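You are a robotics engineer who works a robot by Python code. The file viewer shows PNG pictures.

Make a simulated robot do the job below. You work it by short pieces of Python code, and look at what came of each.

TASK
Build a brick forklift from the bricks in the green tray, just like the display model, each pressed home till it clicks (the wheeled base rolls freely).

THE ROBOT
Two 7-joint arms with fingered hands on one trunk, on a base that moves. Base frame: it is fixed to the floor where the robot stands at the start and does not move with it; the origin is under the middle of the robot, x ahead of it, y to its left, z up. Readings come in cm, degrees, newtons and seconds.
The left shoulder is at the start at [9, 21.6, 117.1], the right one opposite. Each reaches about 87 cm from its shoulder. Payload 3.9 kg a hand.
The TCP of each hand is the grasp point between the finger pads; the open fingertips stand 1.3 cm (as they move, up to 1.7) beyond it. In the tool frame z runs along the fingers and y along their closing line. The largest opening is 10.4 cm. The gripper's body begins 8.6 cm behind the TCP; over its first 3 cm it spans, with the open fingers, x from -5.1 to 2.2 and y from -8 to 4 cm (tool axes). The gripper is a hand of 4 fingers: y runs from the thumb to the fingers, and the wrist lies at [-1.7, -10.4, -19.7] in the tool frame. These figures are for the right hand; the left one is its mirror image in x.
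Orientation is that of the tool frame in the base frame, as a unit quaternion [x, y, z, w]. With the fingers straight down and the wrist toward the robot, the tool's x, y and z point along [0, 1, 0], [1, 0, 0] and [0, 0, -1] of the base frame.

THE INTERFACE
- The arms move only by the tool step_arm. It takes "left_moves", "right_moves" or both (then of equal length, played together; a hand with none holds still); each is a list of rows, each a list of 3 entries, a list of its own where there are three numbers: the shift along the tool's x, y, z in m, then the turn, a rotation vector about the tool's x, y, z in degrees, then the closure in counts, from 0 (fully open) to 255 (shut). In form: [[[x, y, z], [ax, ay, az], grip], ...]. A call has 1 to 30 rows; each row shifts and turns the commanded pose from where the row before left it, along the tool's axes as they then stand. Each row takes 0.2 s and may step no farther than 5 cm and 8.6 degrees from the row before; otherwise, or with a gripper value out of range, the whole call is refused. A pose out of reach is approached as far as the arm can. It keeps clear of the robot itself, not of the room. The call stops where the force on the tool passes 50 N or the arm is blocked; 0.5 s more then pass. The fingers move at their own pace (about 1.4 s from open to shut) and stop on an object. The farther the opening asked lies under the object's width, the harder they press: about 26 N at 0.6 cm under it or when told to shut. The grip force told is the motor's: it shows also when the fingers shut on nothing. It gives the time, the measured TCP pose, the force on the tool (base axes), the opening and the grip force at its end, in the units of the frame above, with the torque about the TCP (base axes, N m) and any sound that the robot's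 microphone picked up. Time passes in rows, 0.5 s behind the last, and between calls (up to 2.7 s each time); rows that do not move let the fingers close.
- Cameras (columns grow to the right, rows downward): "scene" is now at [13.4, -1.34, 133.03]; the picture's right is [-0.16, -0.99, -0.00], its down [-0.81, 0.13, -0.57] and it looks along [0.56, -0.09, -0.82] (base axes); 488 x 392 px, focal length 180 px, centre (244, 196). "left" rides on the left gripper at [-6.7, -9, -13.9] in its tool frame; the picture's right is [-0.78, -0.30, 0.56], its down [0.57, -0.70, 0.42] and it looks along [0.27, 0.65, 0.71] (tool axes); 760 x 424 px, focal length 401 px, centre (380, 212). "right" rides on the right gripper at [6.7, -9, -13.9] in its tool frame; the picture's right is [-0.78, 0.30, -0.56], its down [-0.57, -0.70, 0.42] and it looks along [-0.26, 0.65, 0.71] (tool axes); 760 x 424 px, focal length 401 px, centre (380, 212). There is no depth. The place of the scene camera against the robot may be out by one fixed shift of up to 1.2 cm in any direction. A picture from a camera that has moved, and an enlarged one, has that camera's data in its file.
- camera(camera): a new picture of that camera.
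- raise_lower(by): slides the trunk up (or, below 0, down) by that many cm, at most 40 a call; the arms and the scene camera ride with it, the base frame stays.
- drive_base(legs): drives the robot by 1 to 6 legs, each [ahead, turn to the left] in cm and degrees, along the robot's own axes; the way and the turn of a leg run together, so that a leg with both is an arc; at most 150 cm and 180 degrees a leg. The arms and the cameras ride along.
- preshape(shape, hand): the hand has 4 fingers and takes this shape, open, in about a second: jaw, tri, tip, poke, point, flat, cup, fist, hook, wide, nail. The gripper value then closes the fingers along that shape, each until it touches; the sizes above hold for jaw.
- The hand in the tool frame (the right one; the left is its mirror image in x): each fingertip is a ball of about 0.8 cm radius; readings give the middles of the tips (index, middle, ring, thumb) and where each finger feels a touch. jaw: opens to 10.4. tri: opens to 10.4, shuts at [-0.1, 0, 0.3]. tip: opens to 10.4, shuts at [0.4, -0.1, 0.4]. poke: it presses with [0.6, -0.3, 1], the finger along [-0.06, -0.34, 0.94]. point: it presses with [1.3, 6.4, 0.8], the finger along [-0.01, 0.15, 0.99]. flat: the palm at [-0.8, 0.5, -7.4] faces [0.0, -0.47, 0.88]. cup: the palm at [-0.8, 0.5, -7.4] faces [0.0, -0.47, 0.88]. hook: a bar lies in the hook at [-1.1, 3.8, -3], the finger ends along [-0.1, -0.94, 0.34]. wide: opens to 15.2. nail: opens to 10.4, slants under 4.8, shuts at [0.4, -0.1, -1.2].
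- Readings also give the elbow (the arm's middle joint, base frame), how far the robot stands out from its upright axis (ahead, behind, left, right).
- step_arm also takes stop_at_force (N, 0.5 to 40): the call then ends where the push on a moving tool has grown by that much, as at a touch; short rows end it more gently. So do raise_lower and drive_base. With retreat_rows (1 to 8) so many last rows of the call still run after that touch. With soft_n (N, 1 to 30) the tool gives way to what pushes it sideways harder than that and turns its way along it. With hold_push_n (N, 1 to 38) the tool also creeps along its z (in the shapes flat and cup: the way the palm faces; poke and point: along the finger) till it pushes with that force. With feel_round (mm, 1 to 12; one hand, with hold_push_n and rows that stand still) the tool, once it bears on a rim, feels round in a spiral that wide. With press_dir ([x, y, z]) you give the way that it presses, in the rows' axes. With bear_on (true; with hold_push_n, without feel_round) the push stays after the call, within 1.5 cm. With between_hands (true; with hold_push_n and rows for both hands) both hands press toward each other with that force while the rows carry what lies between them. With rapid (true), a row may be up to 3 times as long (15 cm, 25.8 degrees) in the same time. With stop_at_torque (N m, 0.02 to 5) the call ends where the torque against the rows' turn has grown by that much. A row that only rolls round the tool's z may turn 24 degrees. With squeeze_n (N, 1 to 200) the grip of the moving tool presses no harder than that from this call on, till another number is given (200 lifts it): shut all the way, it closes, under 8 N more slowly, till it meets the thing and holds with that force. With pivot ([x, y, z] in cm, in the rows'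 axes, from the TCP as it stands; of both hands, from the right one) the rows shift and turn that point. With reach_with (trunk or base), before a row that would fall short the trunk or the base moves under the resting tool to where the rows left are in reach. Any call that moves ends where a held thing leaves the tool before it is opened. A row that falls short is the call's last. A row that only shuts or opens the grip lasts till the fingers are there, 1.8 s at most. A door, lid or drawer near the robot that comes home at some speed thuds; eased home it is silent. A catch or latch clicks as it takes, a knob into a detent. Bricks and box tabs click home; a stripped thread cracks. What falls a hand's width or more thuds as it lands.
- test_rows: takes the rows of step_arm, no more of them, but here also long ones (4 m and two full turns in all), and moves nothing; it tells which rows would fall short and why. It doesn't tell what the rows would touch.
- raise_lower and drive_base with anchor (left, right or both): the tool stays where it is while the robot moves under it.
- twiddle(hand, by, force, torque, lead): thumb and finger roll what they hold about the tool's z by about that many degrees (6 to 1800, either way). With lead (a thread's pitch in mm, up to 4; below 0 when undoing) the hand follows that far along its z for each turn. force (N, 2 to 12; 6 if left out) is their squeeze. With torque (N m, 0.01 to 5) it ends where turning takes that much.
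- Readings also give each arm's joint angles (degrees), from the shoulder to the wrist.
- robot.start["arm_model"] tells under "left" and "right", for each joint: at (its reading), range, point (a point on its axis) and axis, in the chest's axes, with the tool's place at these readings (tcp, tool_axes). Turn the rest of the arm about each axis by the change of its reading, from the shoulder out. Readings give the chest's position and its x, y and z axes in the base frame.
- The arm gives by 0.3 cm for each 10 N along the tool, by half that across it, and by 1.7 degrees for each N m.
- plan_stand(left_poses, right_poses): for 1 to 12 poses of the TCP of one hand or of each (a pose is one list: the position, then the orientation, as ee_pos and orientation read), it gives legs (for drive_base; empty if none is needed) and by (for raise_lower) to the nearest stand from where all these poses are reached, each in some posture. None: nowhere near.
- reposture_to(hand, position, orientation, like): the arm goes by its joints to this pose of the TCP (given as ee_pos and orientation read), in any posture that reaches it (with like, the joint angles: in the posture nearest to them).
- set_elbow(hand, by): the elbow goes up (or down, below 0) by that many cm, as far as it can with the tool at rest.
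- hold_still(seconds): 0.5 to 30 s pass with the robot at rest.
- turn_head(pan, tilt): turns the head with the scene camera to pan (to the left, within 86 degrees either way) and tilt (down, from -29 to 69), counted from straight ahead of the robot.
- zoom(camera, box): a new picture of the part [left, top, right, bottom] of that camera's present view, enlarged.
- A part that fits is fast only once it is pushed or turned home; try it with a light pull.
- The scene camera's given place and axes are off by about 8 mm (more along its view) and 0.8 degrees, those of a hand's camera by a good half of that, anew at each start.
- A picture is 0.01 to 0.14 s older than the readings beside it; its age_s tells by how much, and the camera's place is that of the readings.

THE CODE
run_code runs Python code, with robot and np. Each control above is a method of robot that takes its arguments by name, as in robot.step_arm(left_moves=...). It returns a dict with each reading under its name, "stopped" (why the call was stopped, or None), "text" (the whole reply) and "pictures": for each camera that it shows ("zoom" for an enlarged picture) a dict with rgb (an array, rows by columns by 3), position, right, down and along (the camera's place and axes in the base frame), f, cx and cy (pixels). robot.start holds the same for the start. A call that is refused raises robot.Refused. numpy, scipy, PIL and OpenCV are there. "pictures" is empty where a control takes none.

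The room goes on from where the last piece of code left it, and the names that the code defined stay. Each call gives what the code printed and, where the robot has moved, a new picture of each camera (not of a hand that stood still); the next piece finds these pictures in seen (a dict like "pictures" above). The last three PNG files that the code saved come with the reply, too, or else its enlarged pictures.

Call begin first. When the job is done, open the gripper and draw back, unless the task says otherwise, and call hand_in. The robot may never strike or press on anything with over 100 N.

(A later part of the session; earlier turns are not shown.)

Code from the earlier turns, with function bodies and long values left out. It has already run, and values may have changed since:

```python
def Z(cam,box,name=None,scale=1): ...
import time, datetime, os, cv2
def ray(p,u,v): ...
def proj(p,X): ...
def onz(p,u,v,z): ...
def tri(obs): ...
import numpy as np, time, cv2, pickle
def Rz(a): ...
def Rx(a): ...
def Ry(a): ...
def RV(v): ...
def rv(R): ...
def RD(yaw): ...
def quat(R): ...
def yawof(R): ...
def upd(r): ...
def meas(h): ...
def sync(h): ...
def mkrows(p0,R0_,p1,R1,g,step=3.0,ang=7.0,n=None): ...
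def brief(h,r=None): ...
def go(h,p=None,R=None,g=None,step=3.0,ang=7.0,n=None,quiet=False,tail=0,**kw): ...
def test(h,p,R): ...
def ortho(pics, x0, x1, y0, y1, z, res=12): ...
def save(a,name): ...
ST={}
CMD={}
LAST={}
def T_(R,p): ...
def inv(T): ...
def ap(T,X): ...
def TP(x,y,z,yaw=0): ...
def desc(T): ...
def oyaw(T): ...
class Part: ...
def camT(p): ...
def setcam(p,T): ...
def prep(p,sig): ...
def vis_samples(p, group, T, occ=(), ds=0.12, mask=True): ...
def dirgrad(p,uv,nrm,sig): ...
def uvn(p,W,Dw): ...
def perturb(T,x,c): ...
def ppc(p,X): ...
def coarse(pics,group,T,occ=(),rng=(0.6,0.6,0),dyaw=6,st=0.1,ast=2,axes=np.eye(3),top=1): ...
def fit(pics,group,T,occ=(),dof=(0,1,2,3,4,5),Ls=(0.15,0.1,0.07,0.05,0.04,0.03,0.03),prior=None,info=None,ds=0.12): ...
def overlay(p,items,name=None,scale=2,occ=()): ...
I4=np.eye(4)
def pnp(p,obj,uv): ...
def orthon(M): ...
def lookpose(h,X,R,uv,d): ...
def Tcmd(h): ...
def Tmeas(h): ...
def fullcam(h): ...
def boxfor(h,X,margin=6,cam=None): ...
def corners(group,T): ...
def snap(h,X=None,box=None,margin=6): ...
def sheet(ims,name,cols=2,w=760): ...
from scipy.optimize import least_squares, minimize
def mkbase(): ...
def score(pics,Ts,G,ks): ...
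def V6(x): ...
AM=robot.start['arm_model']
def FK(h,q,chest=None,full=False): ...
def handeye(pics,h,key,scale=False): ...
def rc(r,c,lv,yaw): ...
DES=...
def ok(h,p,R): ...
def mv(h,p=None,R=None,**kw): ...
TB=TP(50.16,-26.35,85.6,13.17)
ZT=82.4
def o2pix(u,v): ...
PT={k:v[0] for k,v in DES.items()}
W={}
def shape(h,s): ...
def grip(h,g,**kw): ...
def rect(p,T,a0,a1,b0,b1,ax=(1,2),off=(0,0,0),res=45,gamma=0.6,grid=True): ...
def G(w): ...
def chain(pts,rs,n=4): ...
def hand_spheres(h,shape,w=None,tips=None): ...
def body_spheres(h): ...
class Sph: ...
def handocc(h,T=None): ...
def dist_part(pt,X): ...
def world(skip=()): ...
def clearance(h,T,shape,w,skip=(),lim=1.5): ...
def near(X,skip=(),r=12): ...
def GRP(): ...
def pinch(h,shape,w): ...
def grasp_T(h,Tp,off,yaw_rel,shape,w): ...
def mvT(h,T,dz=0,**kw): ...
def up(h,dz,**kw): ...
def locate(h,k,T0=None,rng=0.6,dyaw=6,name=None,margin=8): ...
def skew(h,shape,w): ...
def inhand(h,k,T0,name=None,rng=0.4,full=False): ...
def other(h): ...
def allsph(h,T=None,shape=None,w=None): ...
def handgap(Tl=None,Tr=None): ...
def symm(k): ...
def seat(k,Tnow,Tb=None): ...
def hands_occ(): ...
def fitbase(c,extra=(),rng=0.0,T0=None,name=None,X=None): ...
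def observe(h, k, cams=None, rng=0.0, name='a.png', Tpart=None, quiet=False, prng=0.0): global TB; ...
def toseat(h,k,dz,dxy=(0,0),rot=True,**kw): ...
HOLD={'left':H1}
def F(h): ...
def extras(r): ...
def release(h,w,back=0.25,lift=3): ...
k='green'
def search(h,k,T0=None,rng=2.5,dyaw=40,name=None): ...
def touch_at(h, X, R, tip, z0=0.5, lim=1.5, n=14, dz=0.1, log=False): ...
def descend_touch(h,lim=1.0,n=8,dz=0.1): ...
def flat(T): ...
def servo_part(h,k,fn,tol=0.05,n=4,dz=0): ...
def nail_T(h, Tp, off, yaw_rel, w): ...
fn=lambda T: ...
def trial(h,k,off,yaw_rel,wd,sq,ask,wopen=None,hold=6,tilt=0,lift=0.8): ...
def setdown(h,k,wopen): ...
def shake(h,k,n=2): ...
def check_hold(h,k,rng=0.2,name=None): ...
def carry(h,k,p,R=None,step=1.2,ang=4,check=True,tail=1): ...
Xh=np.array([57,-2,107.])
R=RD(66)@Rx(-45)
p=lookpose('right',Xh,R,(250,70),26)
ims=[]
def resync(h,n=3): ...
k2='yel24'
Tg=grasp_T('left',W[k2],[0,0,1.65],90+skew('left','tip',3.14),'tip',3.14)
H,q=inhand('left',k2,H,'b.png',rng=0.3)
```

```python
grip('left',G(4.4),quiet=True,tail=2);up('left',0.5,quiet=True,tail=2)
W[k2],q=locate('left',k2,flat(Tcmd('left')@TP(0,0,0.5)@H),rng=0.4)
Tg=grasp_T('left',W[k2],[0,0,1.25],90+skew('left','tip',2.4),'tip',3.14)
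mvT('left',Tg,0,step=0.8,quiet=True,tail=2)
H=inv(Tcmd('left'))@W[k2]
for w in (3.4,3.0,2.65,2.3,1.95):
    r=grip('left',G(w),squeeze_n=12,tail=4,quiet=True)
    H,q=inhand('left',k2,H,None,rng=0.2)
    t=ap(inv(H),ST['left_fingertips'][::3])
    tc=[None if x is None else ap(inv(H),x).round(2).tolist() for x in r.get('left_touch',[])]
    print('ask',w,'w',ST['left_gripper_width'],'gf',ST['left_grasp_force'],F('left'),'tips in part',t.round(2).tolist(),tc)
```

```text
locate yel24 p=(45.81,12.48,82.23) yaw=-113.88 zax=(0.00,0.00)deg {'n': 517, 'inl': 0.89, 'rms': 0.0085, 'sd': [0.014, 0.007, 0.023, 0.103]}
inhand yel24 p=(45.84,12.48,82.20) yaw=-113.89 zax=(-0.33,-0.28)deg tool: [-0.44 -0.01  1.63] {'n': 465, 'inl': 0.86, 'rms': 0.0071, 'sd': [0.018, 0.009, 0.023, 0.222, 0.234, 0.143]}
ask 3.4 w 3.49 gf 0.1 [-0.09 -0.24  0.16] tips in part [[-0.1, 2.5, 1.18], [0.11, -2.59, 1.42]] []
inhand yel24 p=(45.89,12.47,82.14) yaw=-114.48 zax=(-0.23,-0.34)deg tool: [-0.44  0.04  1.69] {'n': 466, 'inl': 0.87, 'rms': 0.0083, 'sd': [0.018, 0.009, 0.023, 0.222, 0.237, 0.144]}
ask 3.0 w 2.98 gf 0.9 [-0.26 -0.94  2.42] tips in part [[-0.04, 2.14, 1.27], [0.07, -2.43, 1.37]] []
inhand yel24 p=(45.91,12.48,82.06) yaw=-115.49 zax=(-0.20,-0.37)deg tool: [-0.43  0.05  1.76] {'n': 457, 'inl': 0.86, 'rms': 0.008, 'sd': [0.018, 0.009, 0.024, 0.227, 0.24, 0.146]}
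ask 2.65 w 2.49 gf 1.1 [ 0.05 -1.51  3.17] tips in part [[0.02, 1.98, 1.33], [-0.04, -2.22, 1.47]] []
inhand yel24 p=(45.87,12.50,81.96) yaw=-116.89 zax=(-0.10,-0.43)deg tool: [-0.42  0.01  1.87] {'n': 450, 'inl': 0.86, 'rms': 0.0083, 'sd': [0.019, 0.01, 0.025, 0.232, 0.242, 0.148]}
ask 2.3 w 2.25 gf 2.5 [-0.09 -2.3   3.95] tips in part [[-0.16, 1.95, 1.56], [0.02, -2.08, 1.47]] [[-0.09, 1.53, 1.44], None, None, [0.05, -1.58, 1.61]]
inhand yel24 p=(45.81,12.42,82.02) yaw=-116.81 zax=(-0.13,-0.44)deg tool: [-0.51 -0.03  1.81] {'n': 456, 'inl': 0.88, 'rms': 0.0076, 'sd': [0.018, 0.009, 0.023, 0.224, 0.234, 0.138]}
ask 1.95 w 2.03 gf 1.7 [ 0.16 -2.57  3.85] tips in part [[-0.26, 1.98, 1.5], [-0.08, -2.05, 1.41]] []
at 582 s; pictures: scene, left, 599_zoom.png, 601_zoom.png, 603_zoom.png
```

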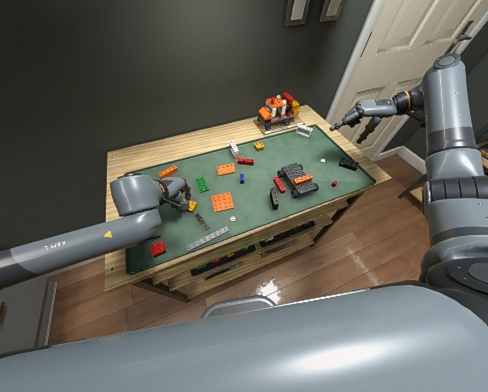

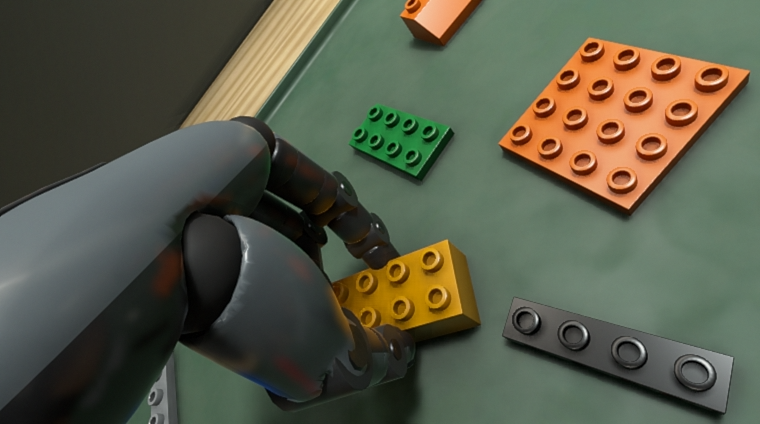

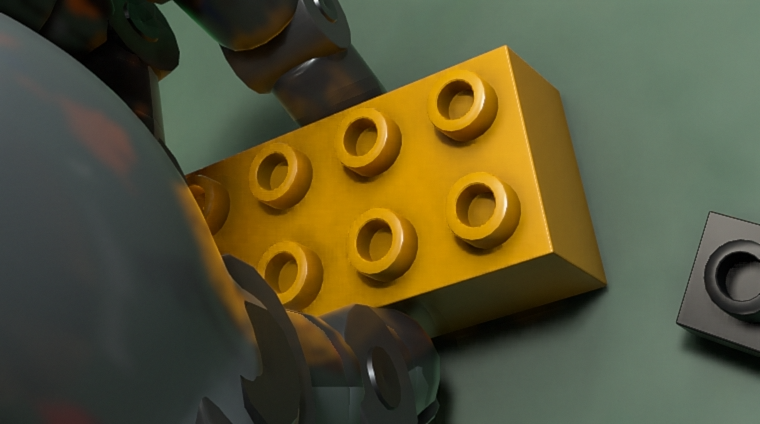

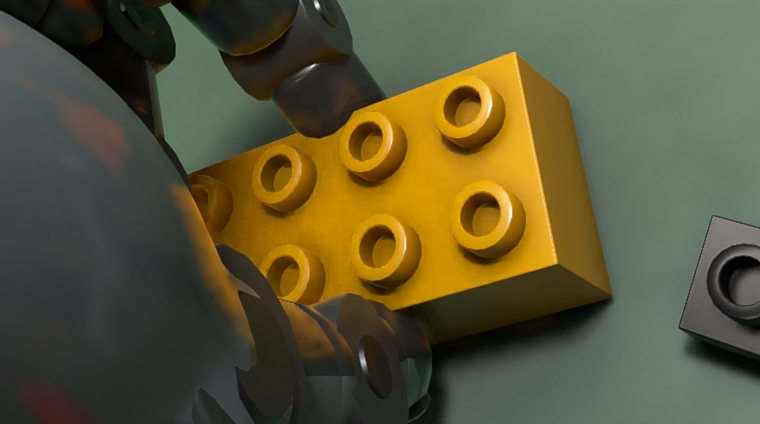

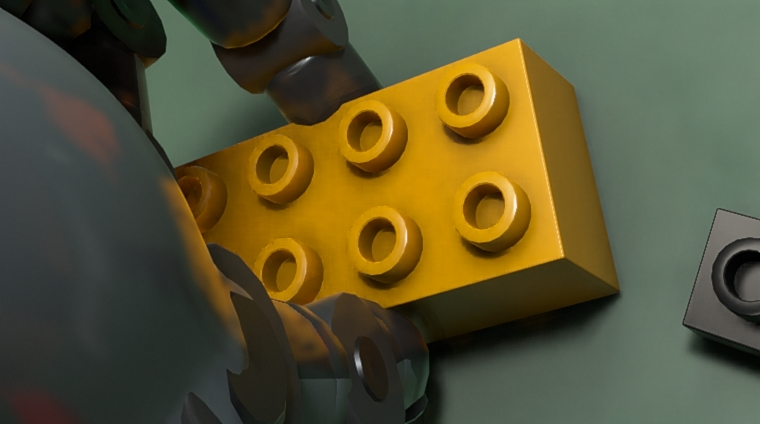

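```python
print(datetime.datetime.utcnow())
grip('left',G(4.4),quiet=True,tail=2);up('left',4,step=0.8,quiet=True,tail=2)
W[k2],q=locate('left',k2,flat(Tcmd('left')@TP(0,0,4)@H),rng=0.4)
up('left',3,quiet=True)
mv('left',[54,7,89],RD(-66),quiet=True);shape('left','nail')
def st(h,k,tag,r):
    try: H=HOLD[h]=inhand_q(h,k,HOLD[h])
    except RuntimeError: print(tag,'lost');return False
    t=ap(inv(H),ST[h+'_fingertips'][::3]);T=Tcmd(h)@H
    tc=[ap(inv(H),x).round(2).tolist() for x in r.get(h+'_touch',[]) if x is not None]
    print(f"  {tag}: w={ST[h+'_gripper_width']} gf={ST[h+'_grasp_force']} F={F(h)} tool={H[:3,3]} tilt={np.degrees(H[:2,2]).round(1)} z={T[2,3]:.2f} tips={t.round(2).tolist()} touch={tc}")
    return H[2,3]<0.45
def inhand_q(h,k,T0,rng=0.4):
    g=[(PT[k],I4)];T=Tcmd(h)@T0
    q=snap(h,corners(g,T),margin=14);oc=[handocc(h)];rd=PT[k].kind=='round';LAST['ih']=q
    T=coarse([q],g,T,oc,rng=(rng,rng,rng),dyaw=0 if rd else 4,st=0.1)
    inf={};T=fit([q],g,T,oc,Ls=(0.25,0.2,0.15,0.1,0.1,0.07,0.05,0.04,0.03,0.03),info=inf,prior=(0.5,10) if not rd else (0.5,0.5,0.5,10,10,0.01))
    if inf['inl']<0.55: raise RuntimeError('poor')
    return inv(Tcmd(h))@T
def trial2(h,k,off,yaw_rel,wd,sq,ask,push=0,tilt=0,nshake=2,lift=1.0,sq2=None):
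    print('TRIAL',off,'sq',sq,'ask',ask,'push',push,'tilt',tilt)
    def fn(T):
        Tg=nail_T(h,T,off,yaw_rel,wd);c=np.array([0,-0.1,-0.38]);return Tg@T_(Rx(tilt),c-Rx(tilt)@c)
    grip(h,G(wd+0.8),quiet=True)
    mvT(h,fn(W[k]),1.5,quiet=True,tail=1,step=0.8)
    W[k],q=locate(h,k,rng=0.6)
    mvT(h,fn(W[k]),0.3,quiet=True,tail=2,step=0.4)
    W[k],q=locate(h,k,rng=0.2,dyaw=2)
    if off[2]<0.03:
        mvT(h,fn(W[k]),0.2,quiet=True,tail=1);descend_touch(h,lim=0.6,dz=0.07)
    else: mvT(h,fn(W[k]),0,quiet=True,tail=2)
    HOLD[h]=inv(Tcmd(h))@W[k]
    if push: up(h,-0.03*push,quiet=True,tail=2)
    r=grip(h,G(ask),squeeze_n=sq,tail=4,quiet=True);st(h,k,'closed',r)
    if sq2: r=grip(h,G(ask),squeeze_n=sq2,tail=4,quiet=True)
    r=up(h,lift+0.03*push,step=0.3,tail=3,quiet=True)
    if not st(h,k,'lifted',r): return False
    for i in range(nshake):
        p,R=CMD[h]
        go(h,p+[0,-2,0.3],Rz(-30)@R,step=1.2,ang=4,quiet=True);r=go(h,p,R,step=1.2,ang=4,tail=4,quiet=True)
        if not st(h,k,'shaken',r): return False
    return True
def recover(h,k,held,wopen=4.2):
    if held: setdown(h,k,wopen)
    else:
        up(h,2.5,step=0.6,quiet=True);grip(h,G(wopen),quiet=True,tail=1);W[k]=search(h,k,rng=2.2,dyaw=36)
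okk=trial2('left',k,[0.8,0,0],90+9,3.14,3,0);recover('left',k,okk)
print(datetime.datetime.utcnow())
```

```text
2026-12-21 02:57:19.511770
locate yel24 p=(45.74,12.19,82.25) yaw=-116.45 zax=(0.00,0.00)deg {'n': 552, 'inl': 0.92, 'rms': 0.0076, 'sd': [0.011, 0.005, 0.021, 0.092]}
TRIAL [0.8, 0, 0] sq 3 ask 0 push 0 tilt 0
locate green p=(54.24,7.10,82.37) yaw=-165.62 zax=(0.00,0.00)deg {'n': 395, 'inl': 0.84, 'rms': 0.0076, 'sd': [0.016, 0.012, 0.028, 0.156]}
locate green p=(54.27,7.05,82.31) yaw=-165.41 zax=(0.00,0.00)deg {'n': 368, 'inl': 0.83, 'rms': 0.0085, 'sd': [0.019, 0.015, 0.032, 0.183]}
touch after 4 F [ 0.51 -0.17  1.07] M [-0.09, -0.01, 0.0] {}
  closed: w=2.57 gf=2.2 F=[-0.75 -0.23  3.22] tool=[ 0.4   0.08 -0.24] tilt=[-0.4 -0.2] z=82.09 tips=[[0.99, 1.95, 0.98], [0.91, -2.18, 1.23]] touch=[]
  lifted: w=0.0 gf=0.0 F=[-0.12  0.03  0.93] tool=[ 0.4  -0.06  0.59] tilt=[-0.7 -0.1] z=82.25 tips=[[1.01, 0.63, 1.81], [0.63, -0.97, 1.93]] touch=[]
left t=613.3 p=[53.82  6.96 82.91] yaw=-66.3 err=[-0.16  0.01 -2.44] rerr=[0.11 0.02 0.07] F=[0.2, -0.2, 1.2] M=[0.0, -0.02, -0.04] w=0.0 gf=2.7 STOP:stopped in row 1 (left hand): the held thing left the tool; the commanded pose is now the measured one {"left joints allow a turn about the tool's z of": [170.0, -110.0], 'stopped in row 1 (left hand)': 'the held thing left the tool; the commanded pose is now the measured one'}
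locate green p=(54.16,7.13,82.32) yaw=-163.60 zax=(0.00,0.00)deg {'n': 378, 'inl': 0.85, 'rms': 0.0085, 'sd': [0.018, 0.013, 0.03, 0.167]}
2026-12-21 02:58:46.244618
at 616 s; pictures: scene, left, 628_zoom.png, 631_zoom.png, 632_zoom.png
```

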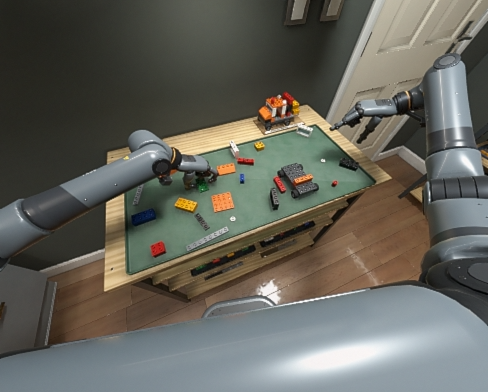

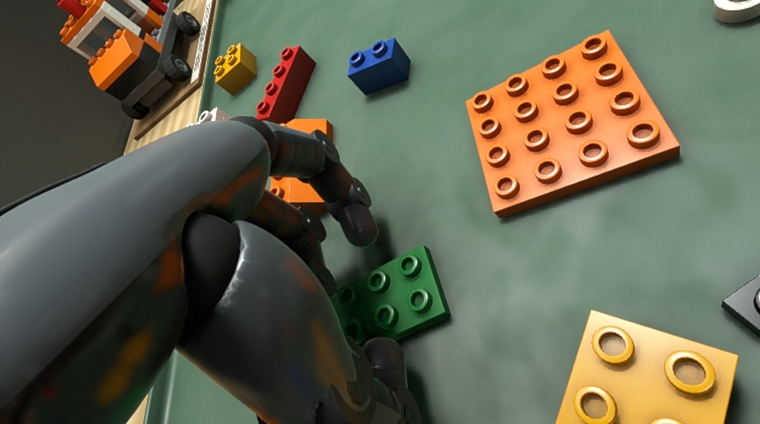

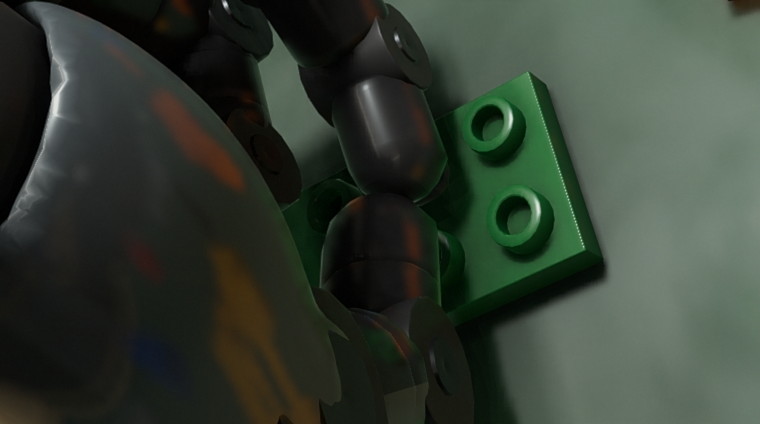

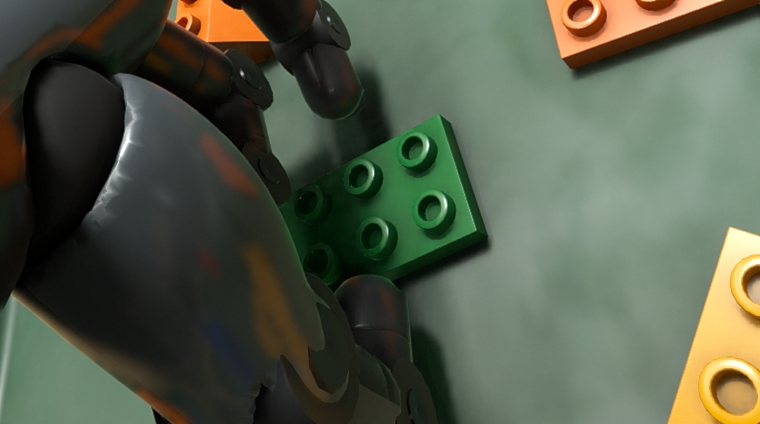

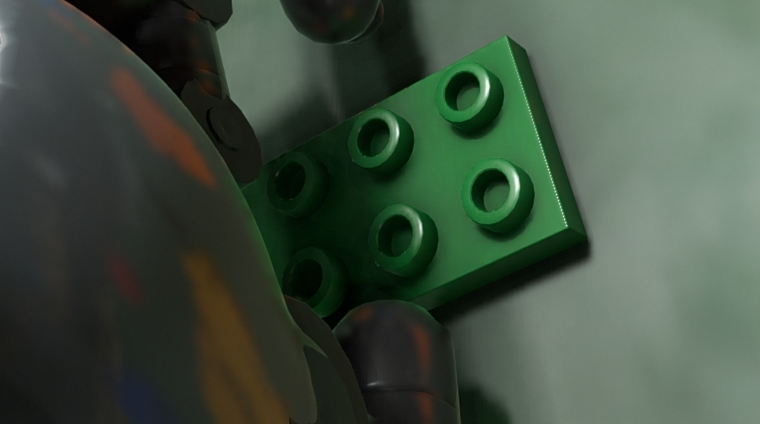

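```python
okk=trial2('left',k,[0.8,0,0],90+9,3.14,1.0,2.65);recover('left',k,okk)
okk=trial2('left',k,[0.0,0,0],90+9,3.14,6,1.9,push=12);recover('left',k,okk)
```

```text
TRIAL [0.8, 0, 0] sq 1.0 ask 2.65 push 0 tilt 0
locate green p=(54.16,7.04,82.33) yaw=-163.65 zax=(0.00,0.00)deg {'n': 404, 'inl': 0.83, 'rms': 0.0078, 'sd': [0.016, 0.011, 0.028, 0.156]}
locate green p=(54.13,7.15,82.37) yaw=-163.77 zax=(0.00,0.00)deg {'n': 361, 'inl': 0.83, 'rms': 0.0076, 'sd': [0.019, 0.013, 0.03, 0.184]}
touch after 5 F [ 0.37 -0.59  2.21] M [-0.03, 0.0, -0.01] {}
  closed: w=2.98 gf=1.0 F=[ 0.17 -0.21  1.6 ] tool=[ 0.41  0.02 -0.48] tilt=[-0.5 -0.1] z=82.32 tips=[[1.02, 2.2, 0.73], [0.77, -2.33, 0.82]] touch=[]
left t=630.9 p=[54.01  6.92 82.31] yaw=-64.8 err=[ 0.17 -0.12 -0.53] rerr=[ 0.2   0.16 -0.04] F=[0.3, 0.2, -0.1] M=[0.0, 0.02, 0.0] w=2.75 gf=0.9 STOP:stopped in row 4 (left hand): the held thing left the tool; the commanded pose is now the measured one {"left joints allow a turn about the tool's z of": [170.0, -110.0], 'stopped in row 4 (left hand)': 'the held thing left the tool; the commanded pose is now the measured one'}
  lifted: w=2.75 gf=0.9 F=[ 0.17 -0.21  1.6 ] tool=[ 0.33  0.04 -0.1 ] tilt=[-0.5 -0.1] z=82.41 tips=[[0.95, 2.16, 1.11], [0.67, -2.23, 1.19]] touch=[]
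  shaken: w=2.7 gf=0.0 F=[-0.58 -1.92  2.7 ] tool=[0.57 0.95 0.12] tilt=[-0.4  0.6] z=82.18 tips=[[1.3, 1.2, 1.35], [1.04, -3.11, 1.37]] touch=[[1.11, 1.08, 0.99]]
  shaken: w=2.72 gf=0.0 F=[-1.39 -2.36  3.96] tool=[0.72 1.19 0.08] tilt=[-0.5  0.5] z=82.22 tips=[[1.43, 1.06, 1.31], [1.37, -3.27, 1.34]] touch=[[1.25, 0.98, 0.99]]
touch after 3 F [ 1.19 -0.47  1.65] M [0.03, 0.02, -0.01] {}
locate green p=(55.11,6.38,82.24) yaw=-162.24 zax=(0.00,0.00)deg {'n': 404, 'inl': 0.8, 'rms': 0.0088, 'sd': [0.021, 0.014, 0.035, 0.159]}
TRIAL [0.0, 0, 0] sq 6 ask 1.9 push 12 tilt 0
locate green p=(55.21,6.44,82.30) yaw=-162.24 zax=(0.00,0.00)deg {'n': 447, 'inl': 0.82, 'rms': 0.0088, 'sd': [0.015, 0.01, 0.027, 0.132]}
locate green p=(55.17,6.38,82.45) yaw=-162.31 zax=(0.00,0.00)deg {'n': 425, 'inl': 0.84, 'rms': 0.0087, 'sd': [0.015, 0.011, 0.026, 0.151]}
touch after 4 F [ 0.74 -0.21  1.12] M [-0.03, 0.0, -0.02] {}
  closed: w=2.74 gf=6.2 F=[-0.15 -0.41  5.61] tool=[-0.39  0.09 -0.5 ] tilt=[-0.4  0.4] z=82.13 tips=[[0.24, 1.98, 0.84], [-0.02, -2.22, 0.95]] touch=[[-0.12, 1.6, 0.11], [-0.16, -1.57, 0.19]]
left t=663.4 p=[55.63  6.56 82.9 ] yaw=-63.3 err=[-0.02  0.05 -0.09] rerr=[-0.05  0.22  0.02] F=[0.1, -0.3, 0.4] M=[-0.01, 0.03, 0.04] w=1.93 gf=6.3 STOP:stopped in row 7 (left hand): the held thing left the tool; the commanded pose is now the measured one {'left_mean force': [0.32, -0.82, 0.29], 'left_touch': [[-1.03, 1.33, -0.76], None, None, [-0.58, -1.18, -0.5]], 'right_mean force': [-0.09, -0.36, -0.13], "left joints allow a turn about the tool's z of": [170.0, -110.0], 'stopped in row 7 (left hand)': 'the held thing left the tool; the commanded pose is now the measured one'}
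  lifted: w=1.93 gf=6.3 F=[ 0.32 -0.82  0.29] tool=[-0.52  0.45  0.03] tilt=[0.7 0.4] z=82.87 tips=[[0.14, 1.18, 1.37], [0.08, -2.31, 1.44]] touch=[[0.31, 0.97, 0.79], [0.43, -1.58, 0.52]]
  shaken: w=1.99 gf=0.1 F=[0.1  0.04 0.02] tool=[-0.54  0.59  0.13] tilt=[ 1.1 -0.6] z=82.77 tips=[[0.14, 1.12, 1.3], [0.07, -2.56, 1.46]] touch=[[0.27, 0.95, 0.72]]
  shaken: w=1.99 gf=0.0 F=[ 0.08 -0.04  0.09] tool=[-0.53  0.6   0.17] tilt=[ 1.3 -0.8] z=82.74 tips=[[0.19, 1.03, 1.33], [0.1, -2.56, 1.5]] touch=[[0.4, 0.88, 0.68]]
touch after 3 F [-0.04 -0.52  1.45] M [-0.04, 0.01, 0.01] {}
locate green p=(55.32,5.76,82.33) yaw=-166.13 zax=(0.00,0.00)deg {'n': 523, 'inl': 0.8, 'rms': 0.0087, 'sd': [0.013, 0.009, 0.025, 0.11]}
at 681 s; pictures: scene, left, 685_zoom.png, 688_zoom.png, 695_zoom.png
```

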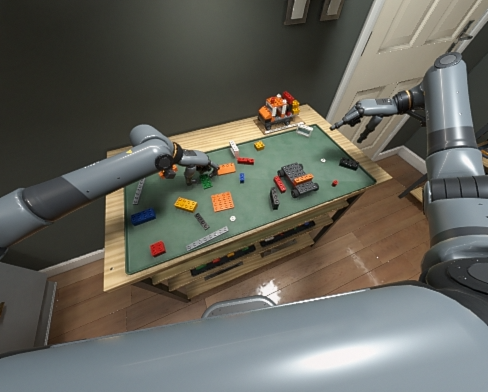

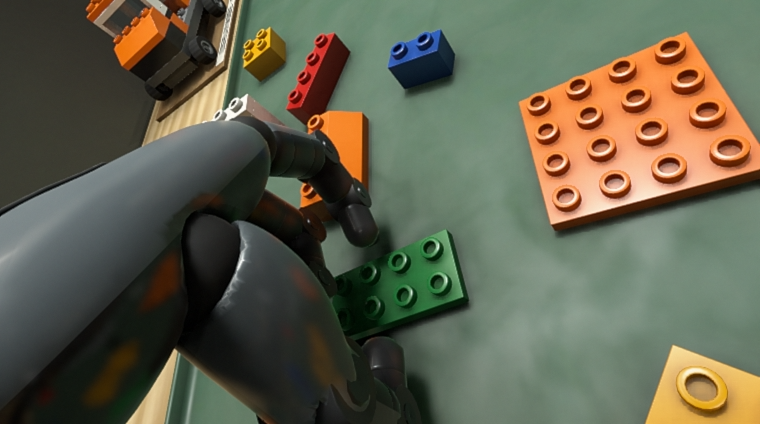

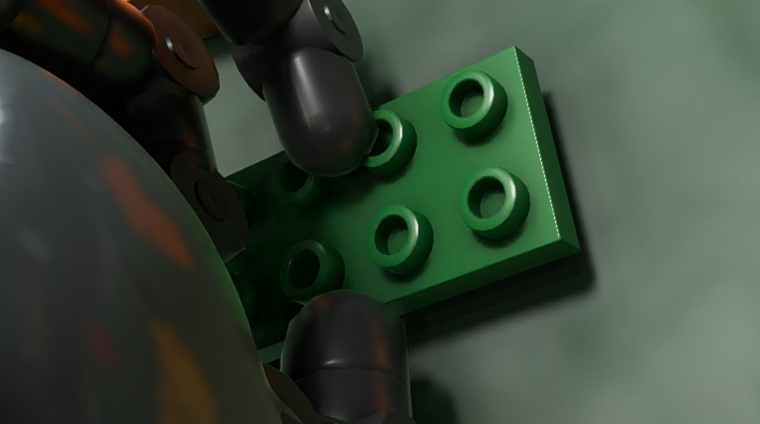

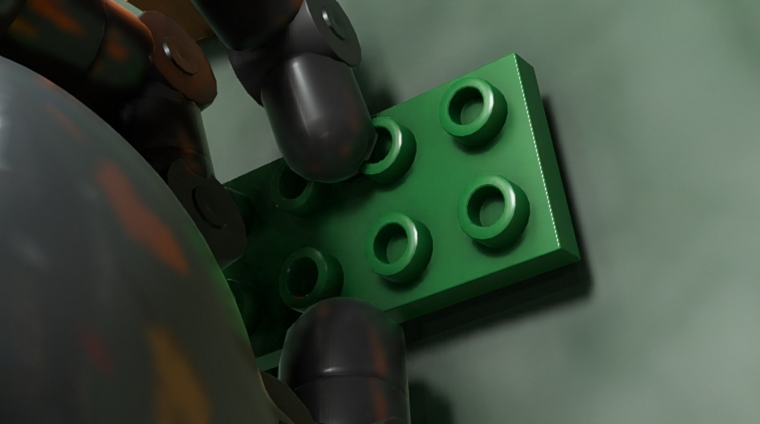

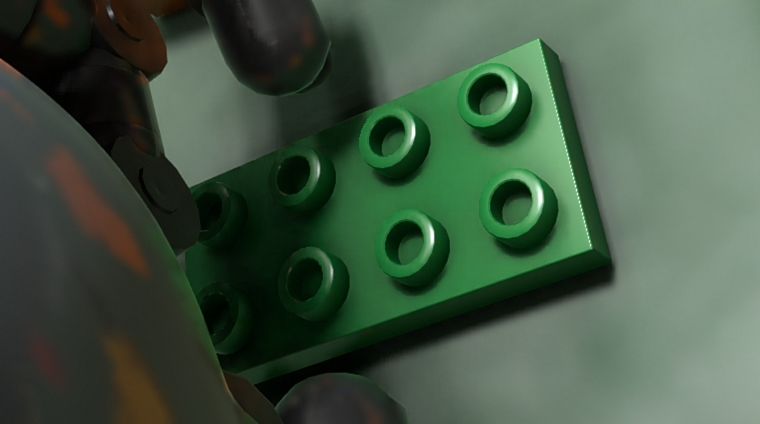

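```python
lib6=r'''
def pokeT(h,X,yaw,tx,ty=0):
    # hand pose whose index pad rests on point X from above
    s=1 if h=='right' else -1
    R=RD(yaw)@Rx(-tx)@Ry(ty*s);return T_(R,np.asarray(X,float)+[0,0,0.8]-R@np.array([0.65*s,-0.85,0.0]))
def sph_w(h,T,shape,w):
    S=np.r_[hand_spheres(h,shape,w),body_spheres(h)];return np.c_[ap(T,S[:,:3]),S[:,3]]
def gap(A,B): return float((np.linalg.norm(A[:,None,:3]-B[None,:,:3],axis=-1)-A[:,None,3]-B[None,:,3]).min())
def gap_world(A,skip=(),extra=()):
    d=(A[:,2]-A[:,3]).min()-ZT
    for pt,Tp in list(world(skip).values())+list(extra):
        if np.linalg.norm(Tp[:2,3]-A[0,:2])<25: d=min(d,(dist_part(pt,ap(inv(Tp),A[:,:3]))-A[:,3]).min())
    return float(d)
def lean(T,c,axis,a):
    R=RV(np.asarray(axis,float)/np.linalg.norm(axis)*a);return T_(R,c-R@c)@T
def ik(h,T,q0=None):
    q0=np.array(ST[h+'_joint angles'] if q0 is None else q0,float);rg=np.array(AM[h]['range']);mid=rg.mean(1);half=(rg[:,1]-rg[:,0])/2
    def res(q):
        F_=FK(h,q);return np.r_[(F_[:3,3]-T[:3,3])*3,rv(F_[:3,:3]@T[:3,:3].T),((q-mid)/half)**3*0.5]
    s=least_squares(res,np.clip(q0,rg[:,0]+1,rg[:,1]-1),bounds=(rg[:,0],rg[:,1]),max_nfev=60)
    return s.x,float(np.linalg.norm(s.fun[:6])),float(np.min(np.minimum(s.x-rg[:,0],rg[:,1]-s.x)))
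'''
open('lib6.py','w').write(lib6);exec(lib6)
up('left',6,quiet=True);resync('left')
k='orangeA';Tp=TB@DES[k][1]@TP(0,0,0,180)
Tg=grasp_T('left',Tp,[0,0,1.1],skew('left','tip',6.34),'tip',6.34);print(yawof(Tg[:3,:3]))
out=[]
for la in (15,25):
  Tl=lean(Tg,ap(Tp,[0,0,1.1]),TB[:3,1],-la);A=sph_w('left',Tl,'tip',7.6)
  for xh in (1.6,2.4):
    for yaw in (80,100,120,140):
        for tx in (20,35):
            for ty in (-15,0,15):
                T=pokeT('right',ap(TB,[xh,0,0.2]),yaw,tx,ty);B=sph_w('right',T,'poke',0)
                out.append((round(gap(A,B),1),round(gap_world(B[1:]),1),la,xh,yaw,tx,ty))
out.sort(reverse=True)
for o in out[:40:2]:
    T=pokeT('right',ap(TB,[o[3],0,0.2]),*o[4:]);q,e,m=ik('right',T);print(o,round(e,2),round(m),q.round())
```

```text
resync left [0.1  0.19 0.21] [-0.05  0.22  0.11]
-69.44705627983805
(2.9, 0.2, 25, 2.4, 140, 35, 15) 11.66 0 [  84.   41. -110.   43.  164. -115. -125.]
(2.4, 0.2, 25, 2.4, 140, 20, 15) 0.5 0 [  86.   35. -115.   38.  161. -115. -126.]
(2.2, 0.2, 25, 2.4, 120, 20, 15) 0.01 4 [  65.   49.  -63.   52.  134. -111.  -96.]
(2.1, 0.2, 25, 2.4, 100, 20, 15) 0.0 16 [ 49.  56. -42.  67. 129. -99. -79.]
(1.9, 0.2, 15, 2.4, 140, 35, 15) 11.66 0 [  84.   41. -110.   43.  164. -115. -125.]
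(1.8, 0.2, 25, 2.4, 80, 35, 15) 0.0 23 [ 27.  50. -11.  74. 125. -92. -70.]
(1.7, 0.2, 25, 2.4, 120, 35, 0) 0.01 2 [  53.   49.  -41.   50.  136. -113. -102.]
(1.6, 0.3, 25, 1.6, 120, 20, 15) 0.01 6 [  64.   51.  -63.   56.  135. -109.  -95.]
(1.5, 0.3, 25, 2.4, 100, 20, 0) 0.0 27 [ 34.  60. -25.  83. 123. -88. -81.]
(1.5, 0.3, 25, 1.6, 100, 20, 15) 0.0 17 [ 48.  57. -41.  69. 130. -98. -79.]
(1.4, 0.2, 25, 2.4, 100, 35, 0) 0.0 18 [ 32.  52. -18.  71. 128. -97. -86.]
(1.3, 0.3, 25, 1.6, 80, 20, 15) 0.0 29 [ 29.  58. -20.  84. 120. -86. -62.]
(1.2, 0.3, 25, 2.4, 140, 20, 0) 0.01 4 [  67.   52.  -67.   58.  136. -111. -116.]
(1.2, 0.3, 25, 1.6, 80, 35, 15) 0.0 23 [ 25.  50. -10.  76. 125. -92. -70.]
(1.1, 0.2, 15, 2.4, 100, 35, 15) 0.01 6 [  48.   48.  -33.   52.  133. -109.  -85.]
(1.0, 0.4, 25, 1.6, 100, 20, 0) 0.0 27 [ 32.  61. -24.  85. 123. -88. -81.]
(1.0, 0.2, 15, 2.4, 80, 20, 15) 0.0 29 [ 31.  57. -21.  82. 120. -86. -62.]
(0.9, 0.3, 15, 1.6, 120, 35, 15) 3.58 0 [  74.   45.  -92.   38.  164. -115. -111.]
(0.8, 0.2, 15, 2.4, 80, 35, 15) 0.0 23 [ 27.  50. -11.  74. 125. -92. -70.]
(0.7, 0.3, 15, 1.6, 140, 20, 15) 0.04 0 [  81.   41.  -98.   45.  149. -115. -119.]
at 687 s; pictures: scene, left
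```

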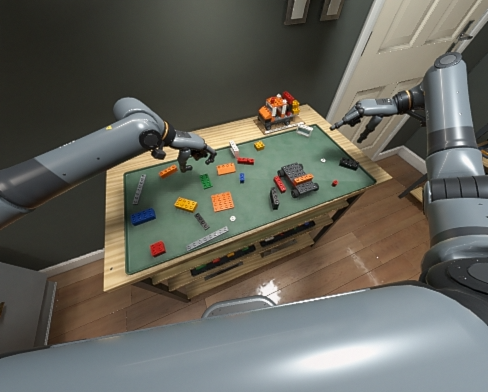

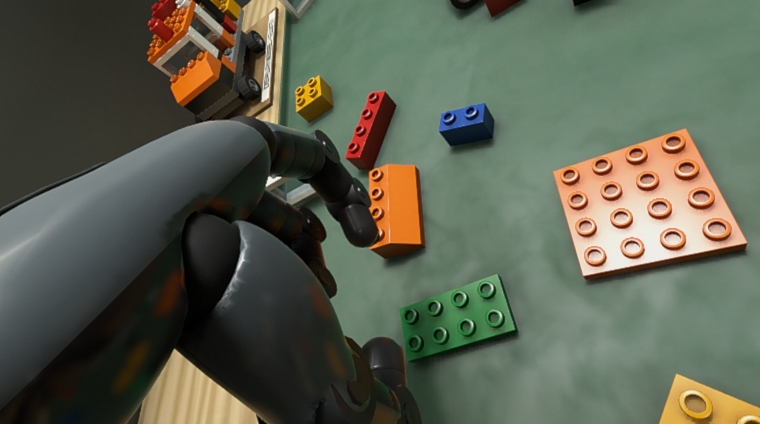

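```python
def pathgap(h,T1,shape,w,n=8,skip=()):
    p0,R0_=CMD[h];dv=rv(R0_.T@T1[:3,:3]);B=allsph(other(h));g=[]
    for t in np.linspace(0,1,n+1)[1:]:
        A=sph_w(h,T_(R0_@RV(dv*t),p0+(T1[:3,3]-p0)*t),shape,w);g.append((gap(A,B),gap_world(A,skip)))
    return np.round(np.min(g,0),2)
shape('left','tip')
mv('right',[56,-38,98],RD(85)@Rx(-20),quiet=True);resync('right');shape('right','poke')
Th=pokeT('right',ap(TB,[1.6,0,0.2]),100,20,15)
mvT('right',Th,5,quiet=True,tail=2)
Tb,q,inf=fitbase('right',rng=0.6,name='a.png');print(desc(Tb),inf);TBr=Tb
Th=pokeT('right',ap(flat(Tb),[1.6,0,0.2]),100,20,15)
mvT('right',Th,0.8,step=1,quiet=True,tail=1)
def press_to(h,Fz,dz=0.15,n=20,log=True):
    L=[]
    for i in range(n):
        r=up(h,-dz,tail=3,quiet=True);L.append(F(h).round(1).tolist())
        if extras(r): print(extras(r))
        if F(h)[2]>=Fz or r['stopped']: break
    if log: print(L)
    return r
r=press_to('right',15);brief('right');print(ST['right_fingertips'],r.get('right_touch'))
```

```text
resync right [-0.01 -0.17  0.  ] [0.18 0.26 0.16]
p=(50.03,-26.36,85.66) yaw=13.30 zax=(0.04,-0.07)deg {'n': 1191, 'inl': 0.78, 'rms': 0.0101, 'sd': [0.004, 0.01, 0.013, 0.101, 0.085, 0.057]}
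[[-0.4, -0.2, -0.0], [0.3, -0.0, -0.2], [-0.1, 0.0, 0.2], [0.2, -0.2, -0.0], [-0.2, 0.0, -0.2], [-0.3, 0.1, 0.1], [0.1, -0.8, 0.8], [0.2, -1.4, 2.2], [-0.2, 4.5, 4.5], [-0.0, 6.0, 7.5], [-0.1, 6.8, 9.3], [0.0, 5.7, 11.6], [-0.1, 4.9, 13.2], [-0.1, 4.0, 15.6]]
right t=720.7 p=[ 52.16 -24.73  86.33] yaw=99.8 err=[0.1  0.31 0.84] rerr=[ 0.18 -0.18 -0.26] F=[-0.3, 4.2, 14.6] M=[0.03, 0.13, -0.02] w=0.0 gf=0.0
[[0.69, 0.16, 0.47], [-1.07, -0.26, -4.66], [-2.99, -0.75, -5.45], [0.7, -0.4, -4.02]] [[0.54, 0.22, 0.67], None, None, None]
at 721 s; pictures: scene, right, left, a.png
```

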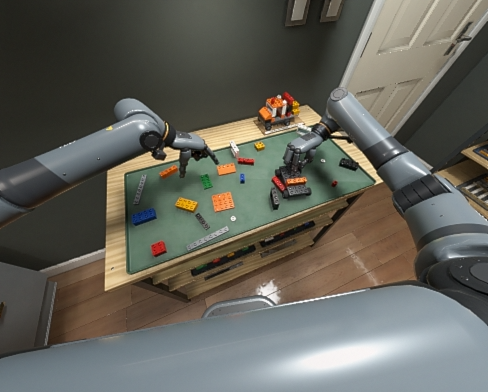

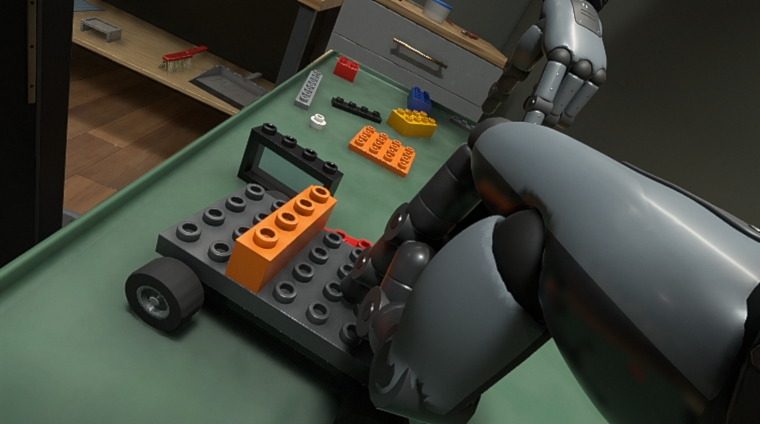

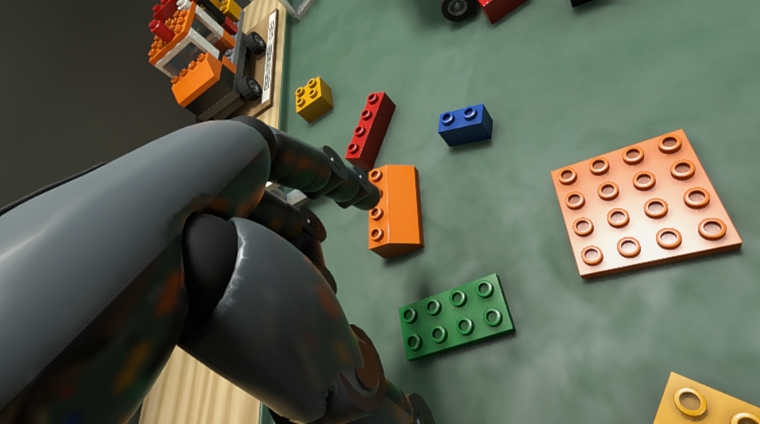

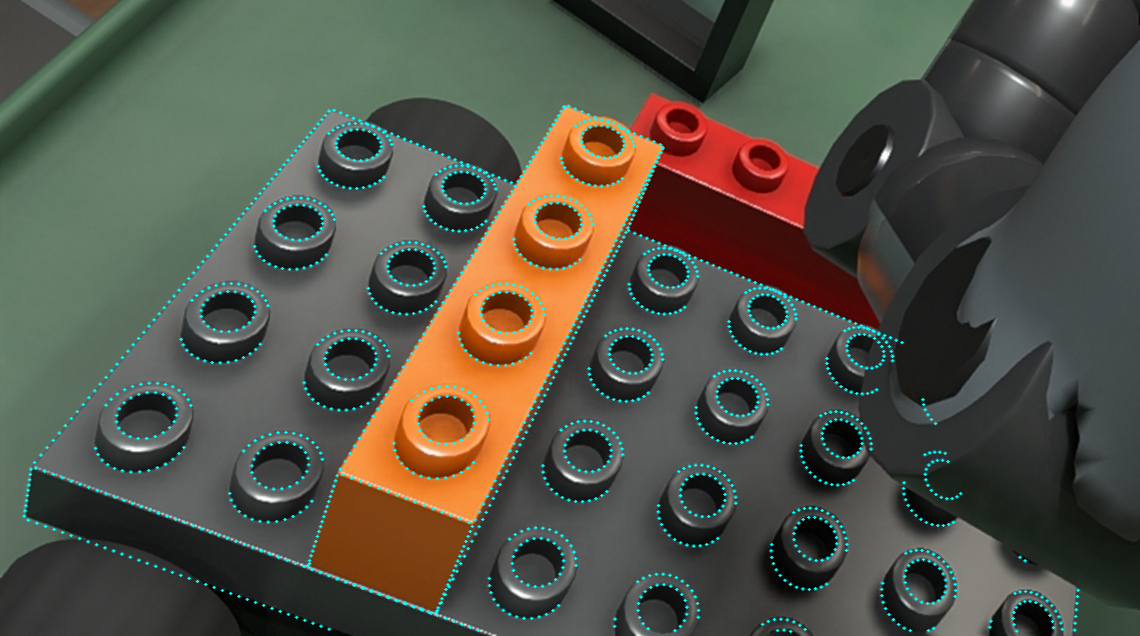

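```python
Tb,q,inf=fitbase('right',rng=0.5,T0=TBr);print(desc(Tb),inf)
TB=flat(Tb);TB[2,3]=85.55
def gT():
    Tp=flat(TB)@DES[k][1]@TP(0,0,0,180)
    Tg=grasp_T('left',Tp,[0,0,1.1],skew('left','tip',6.34),'tip',6.34)
    return lean(Tg,ap(Tp,[0,0,1.1]),TB[:3,1],-25)
Tl=gT();back=-Tl[:3,2]*4+[0,0,1]
T1=TP(*(back+[0,8,2]))@Tl;T2=TP(*back)@Tl
print(pathgap('left',T1,'tip',7.6));mvT('left',T1,g=G(7.6),quiet=True)
print(pathgap('left',T2,'tip',7.6));mvT('left',T2,step=1.5,tail=2)
TB,q,inf=fitbase('left',rng=0.6,name='a.png');print(desc(TB),inf)
Tl=gT();print(pathgap('left',Tl,'tip',7.6))
```

```text
p=(49.89,-25.80,85.66) yaw=11.77 zax=(-0.31,-0.11)deg {'n': 974, 'inl': 0.19, 'rms': 0.0133, 'sd': [0.011, 0.025, 0.025, 0.231, 0.231, 0.209]}
[4.28 4.61]
[4.09 3.14]
left t=728.6 p=[ 46.29 -26.49  91.52] yaw=-71.5 err=[ 0.09  0.06 -0.29] rerr=[ 0.02 -0.32  0.02] F=[-0.7, -0.3, 0.0] M=[0.0, 0.0, 0.02] w=7.25 gf=0.1 {'left_mean force': [0.15, -0.04, 0.11], 'right_mean force': [0.1, 3.52, 15.6], 'right_touch': [[0.5, 0.27, 0.82], None, None, None], "left joints allow a turn about the tool's z of": [90.0, -60.0]}
p=(50.33,-25.41,85.53) yaw=9.62 zax=(-0.91,-3.07)deg {'n': 898, 'inl': 0.18, 'rms': 0.0143, 'sd': [0.048, 0.019, 0.041, 0.335, 0.211, 0.19]}
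[1.83 0.6 ]
at 729 s; pictures: scene, left, a.png
```

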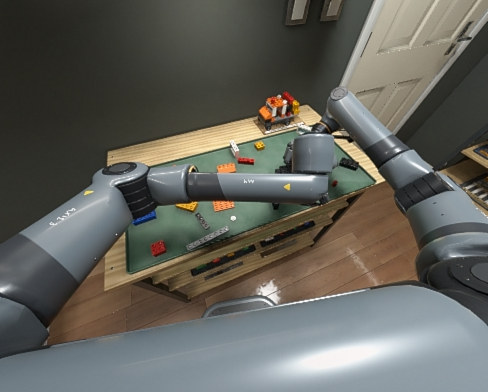

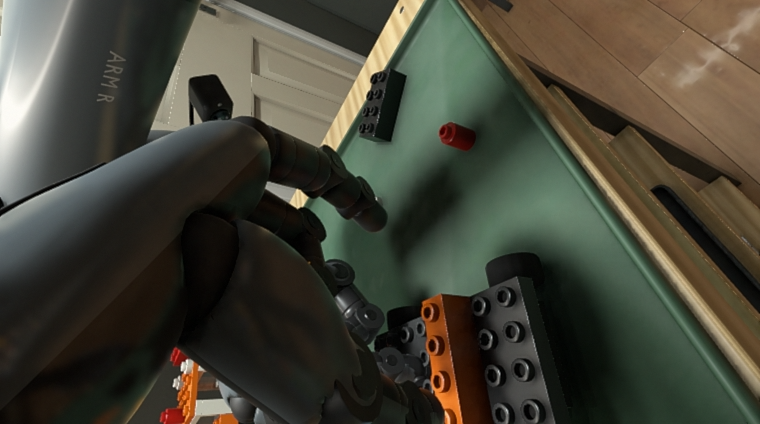

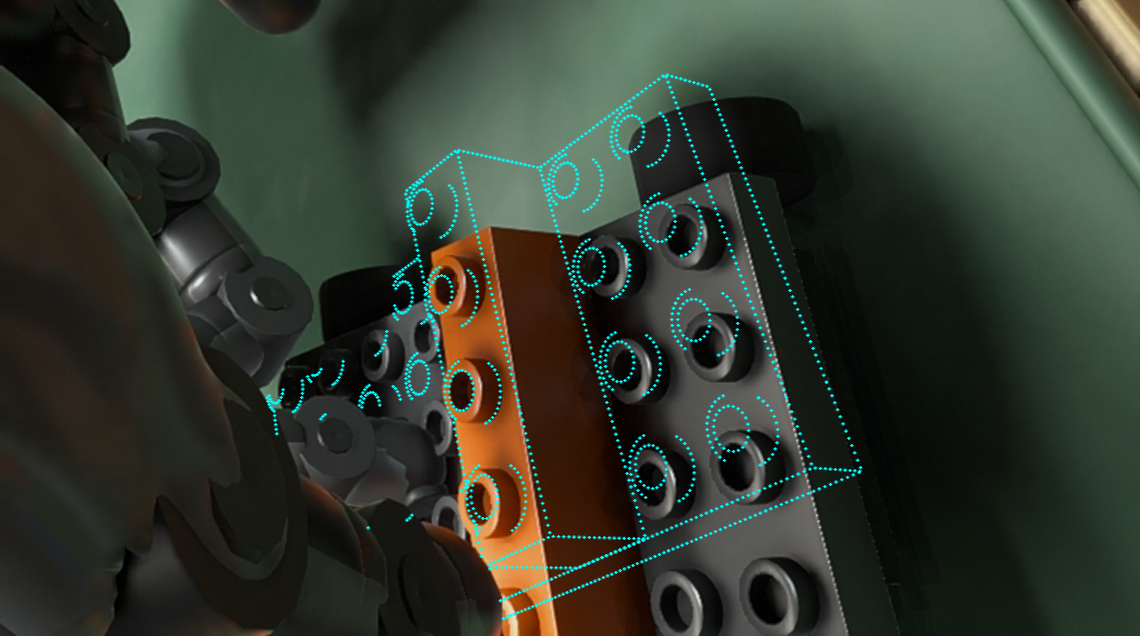

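```python
def findbase(c,rng=2.5,dyaw=15,T0=None,name=None):
    g=GRP();T=flat(TB if T0 is None else T0);T[2,3]=85.58
    X=np.concatenate([corners(g,TP(a,b,0)@T) for a in(-rng,rng) for b in(-rng,rng)])
    q=snap(c,X,margin=2);oc=hands_occ()
    T=coarse([q],g,T,oc,rng=(rng,rng,0),dyaw=dyaw,st=0.2,ast=1.5)
    return fitbase(c,rng=0.3,T0=T,name=name)
Tb,q,inf=findbase('right',name='a.png');print(desc(Tb),inf)
TB,q,inf=fitbase('left',T0=flat(Tb),rng=0.6,name='b.png');print(desc(TB),inf)
print(ap(inv(Tb),ap(Tmeas('right'),ST['right_fingertips'][0])))
_=Z('scene',[250,150,330,215],'c.png',1.5)
```

```text
p=(49.64,-24.68,84.84) yaw=0.11 zax=(0.73,-0.77)deg {'n': 911, 'inl': 0.39, 'rms': 0.0117, 'sd': [0.012, 0.034, 0.029, 0.182, 0.142, 0.113]}
p=(50.14,-24.61,84.87) yaw=-0.17 zax=(0.35,0.42)deg {'n': 804, 'inl': 0.28, 'rms': 0.0121, 'sd': [0.031, 0.013, 0.031, 0.25, 0.163, 0.135]}
[1.7  0.15 1.27]
at 729 s; pictures: a.png, b.png, c.png
```

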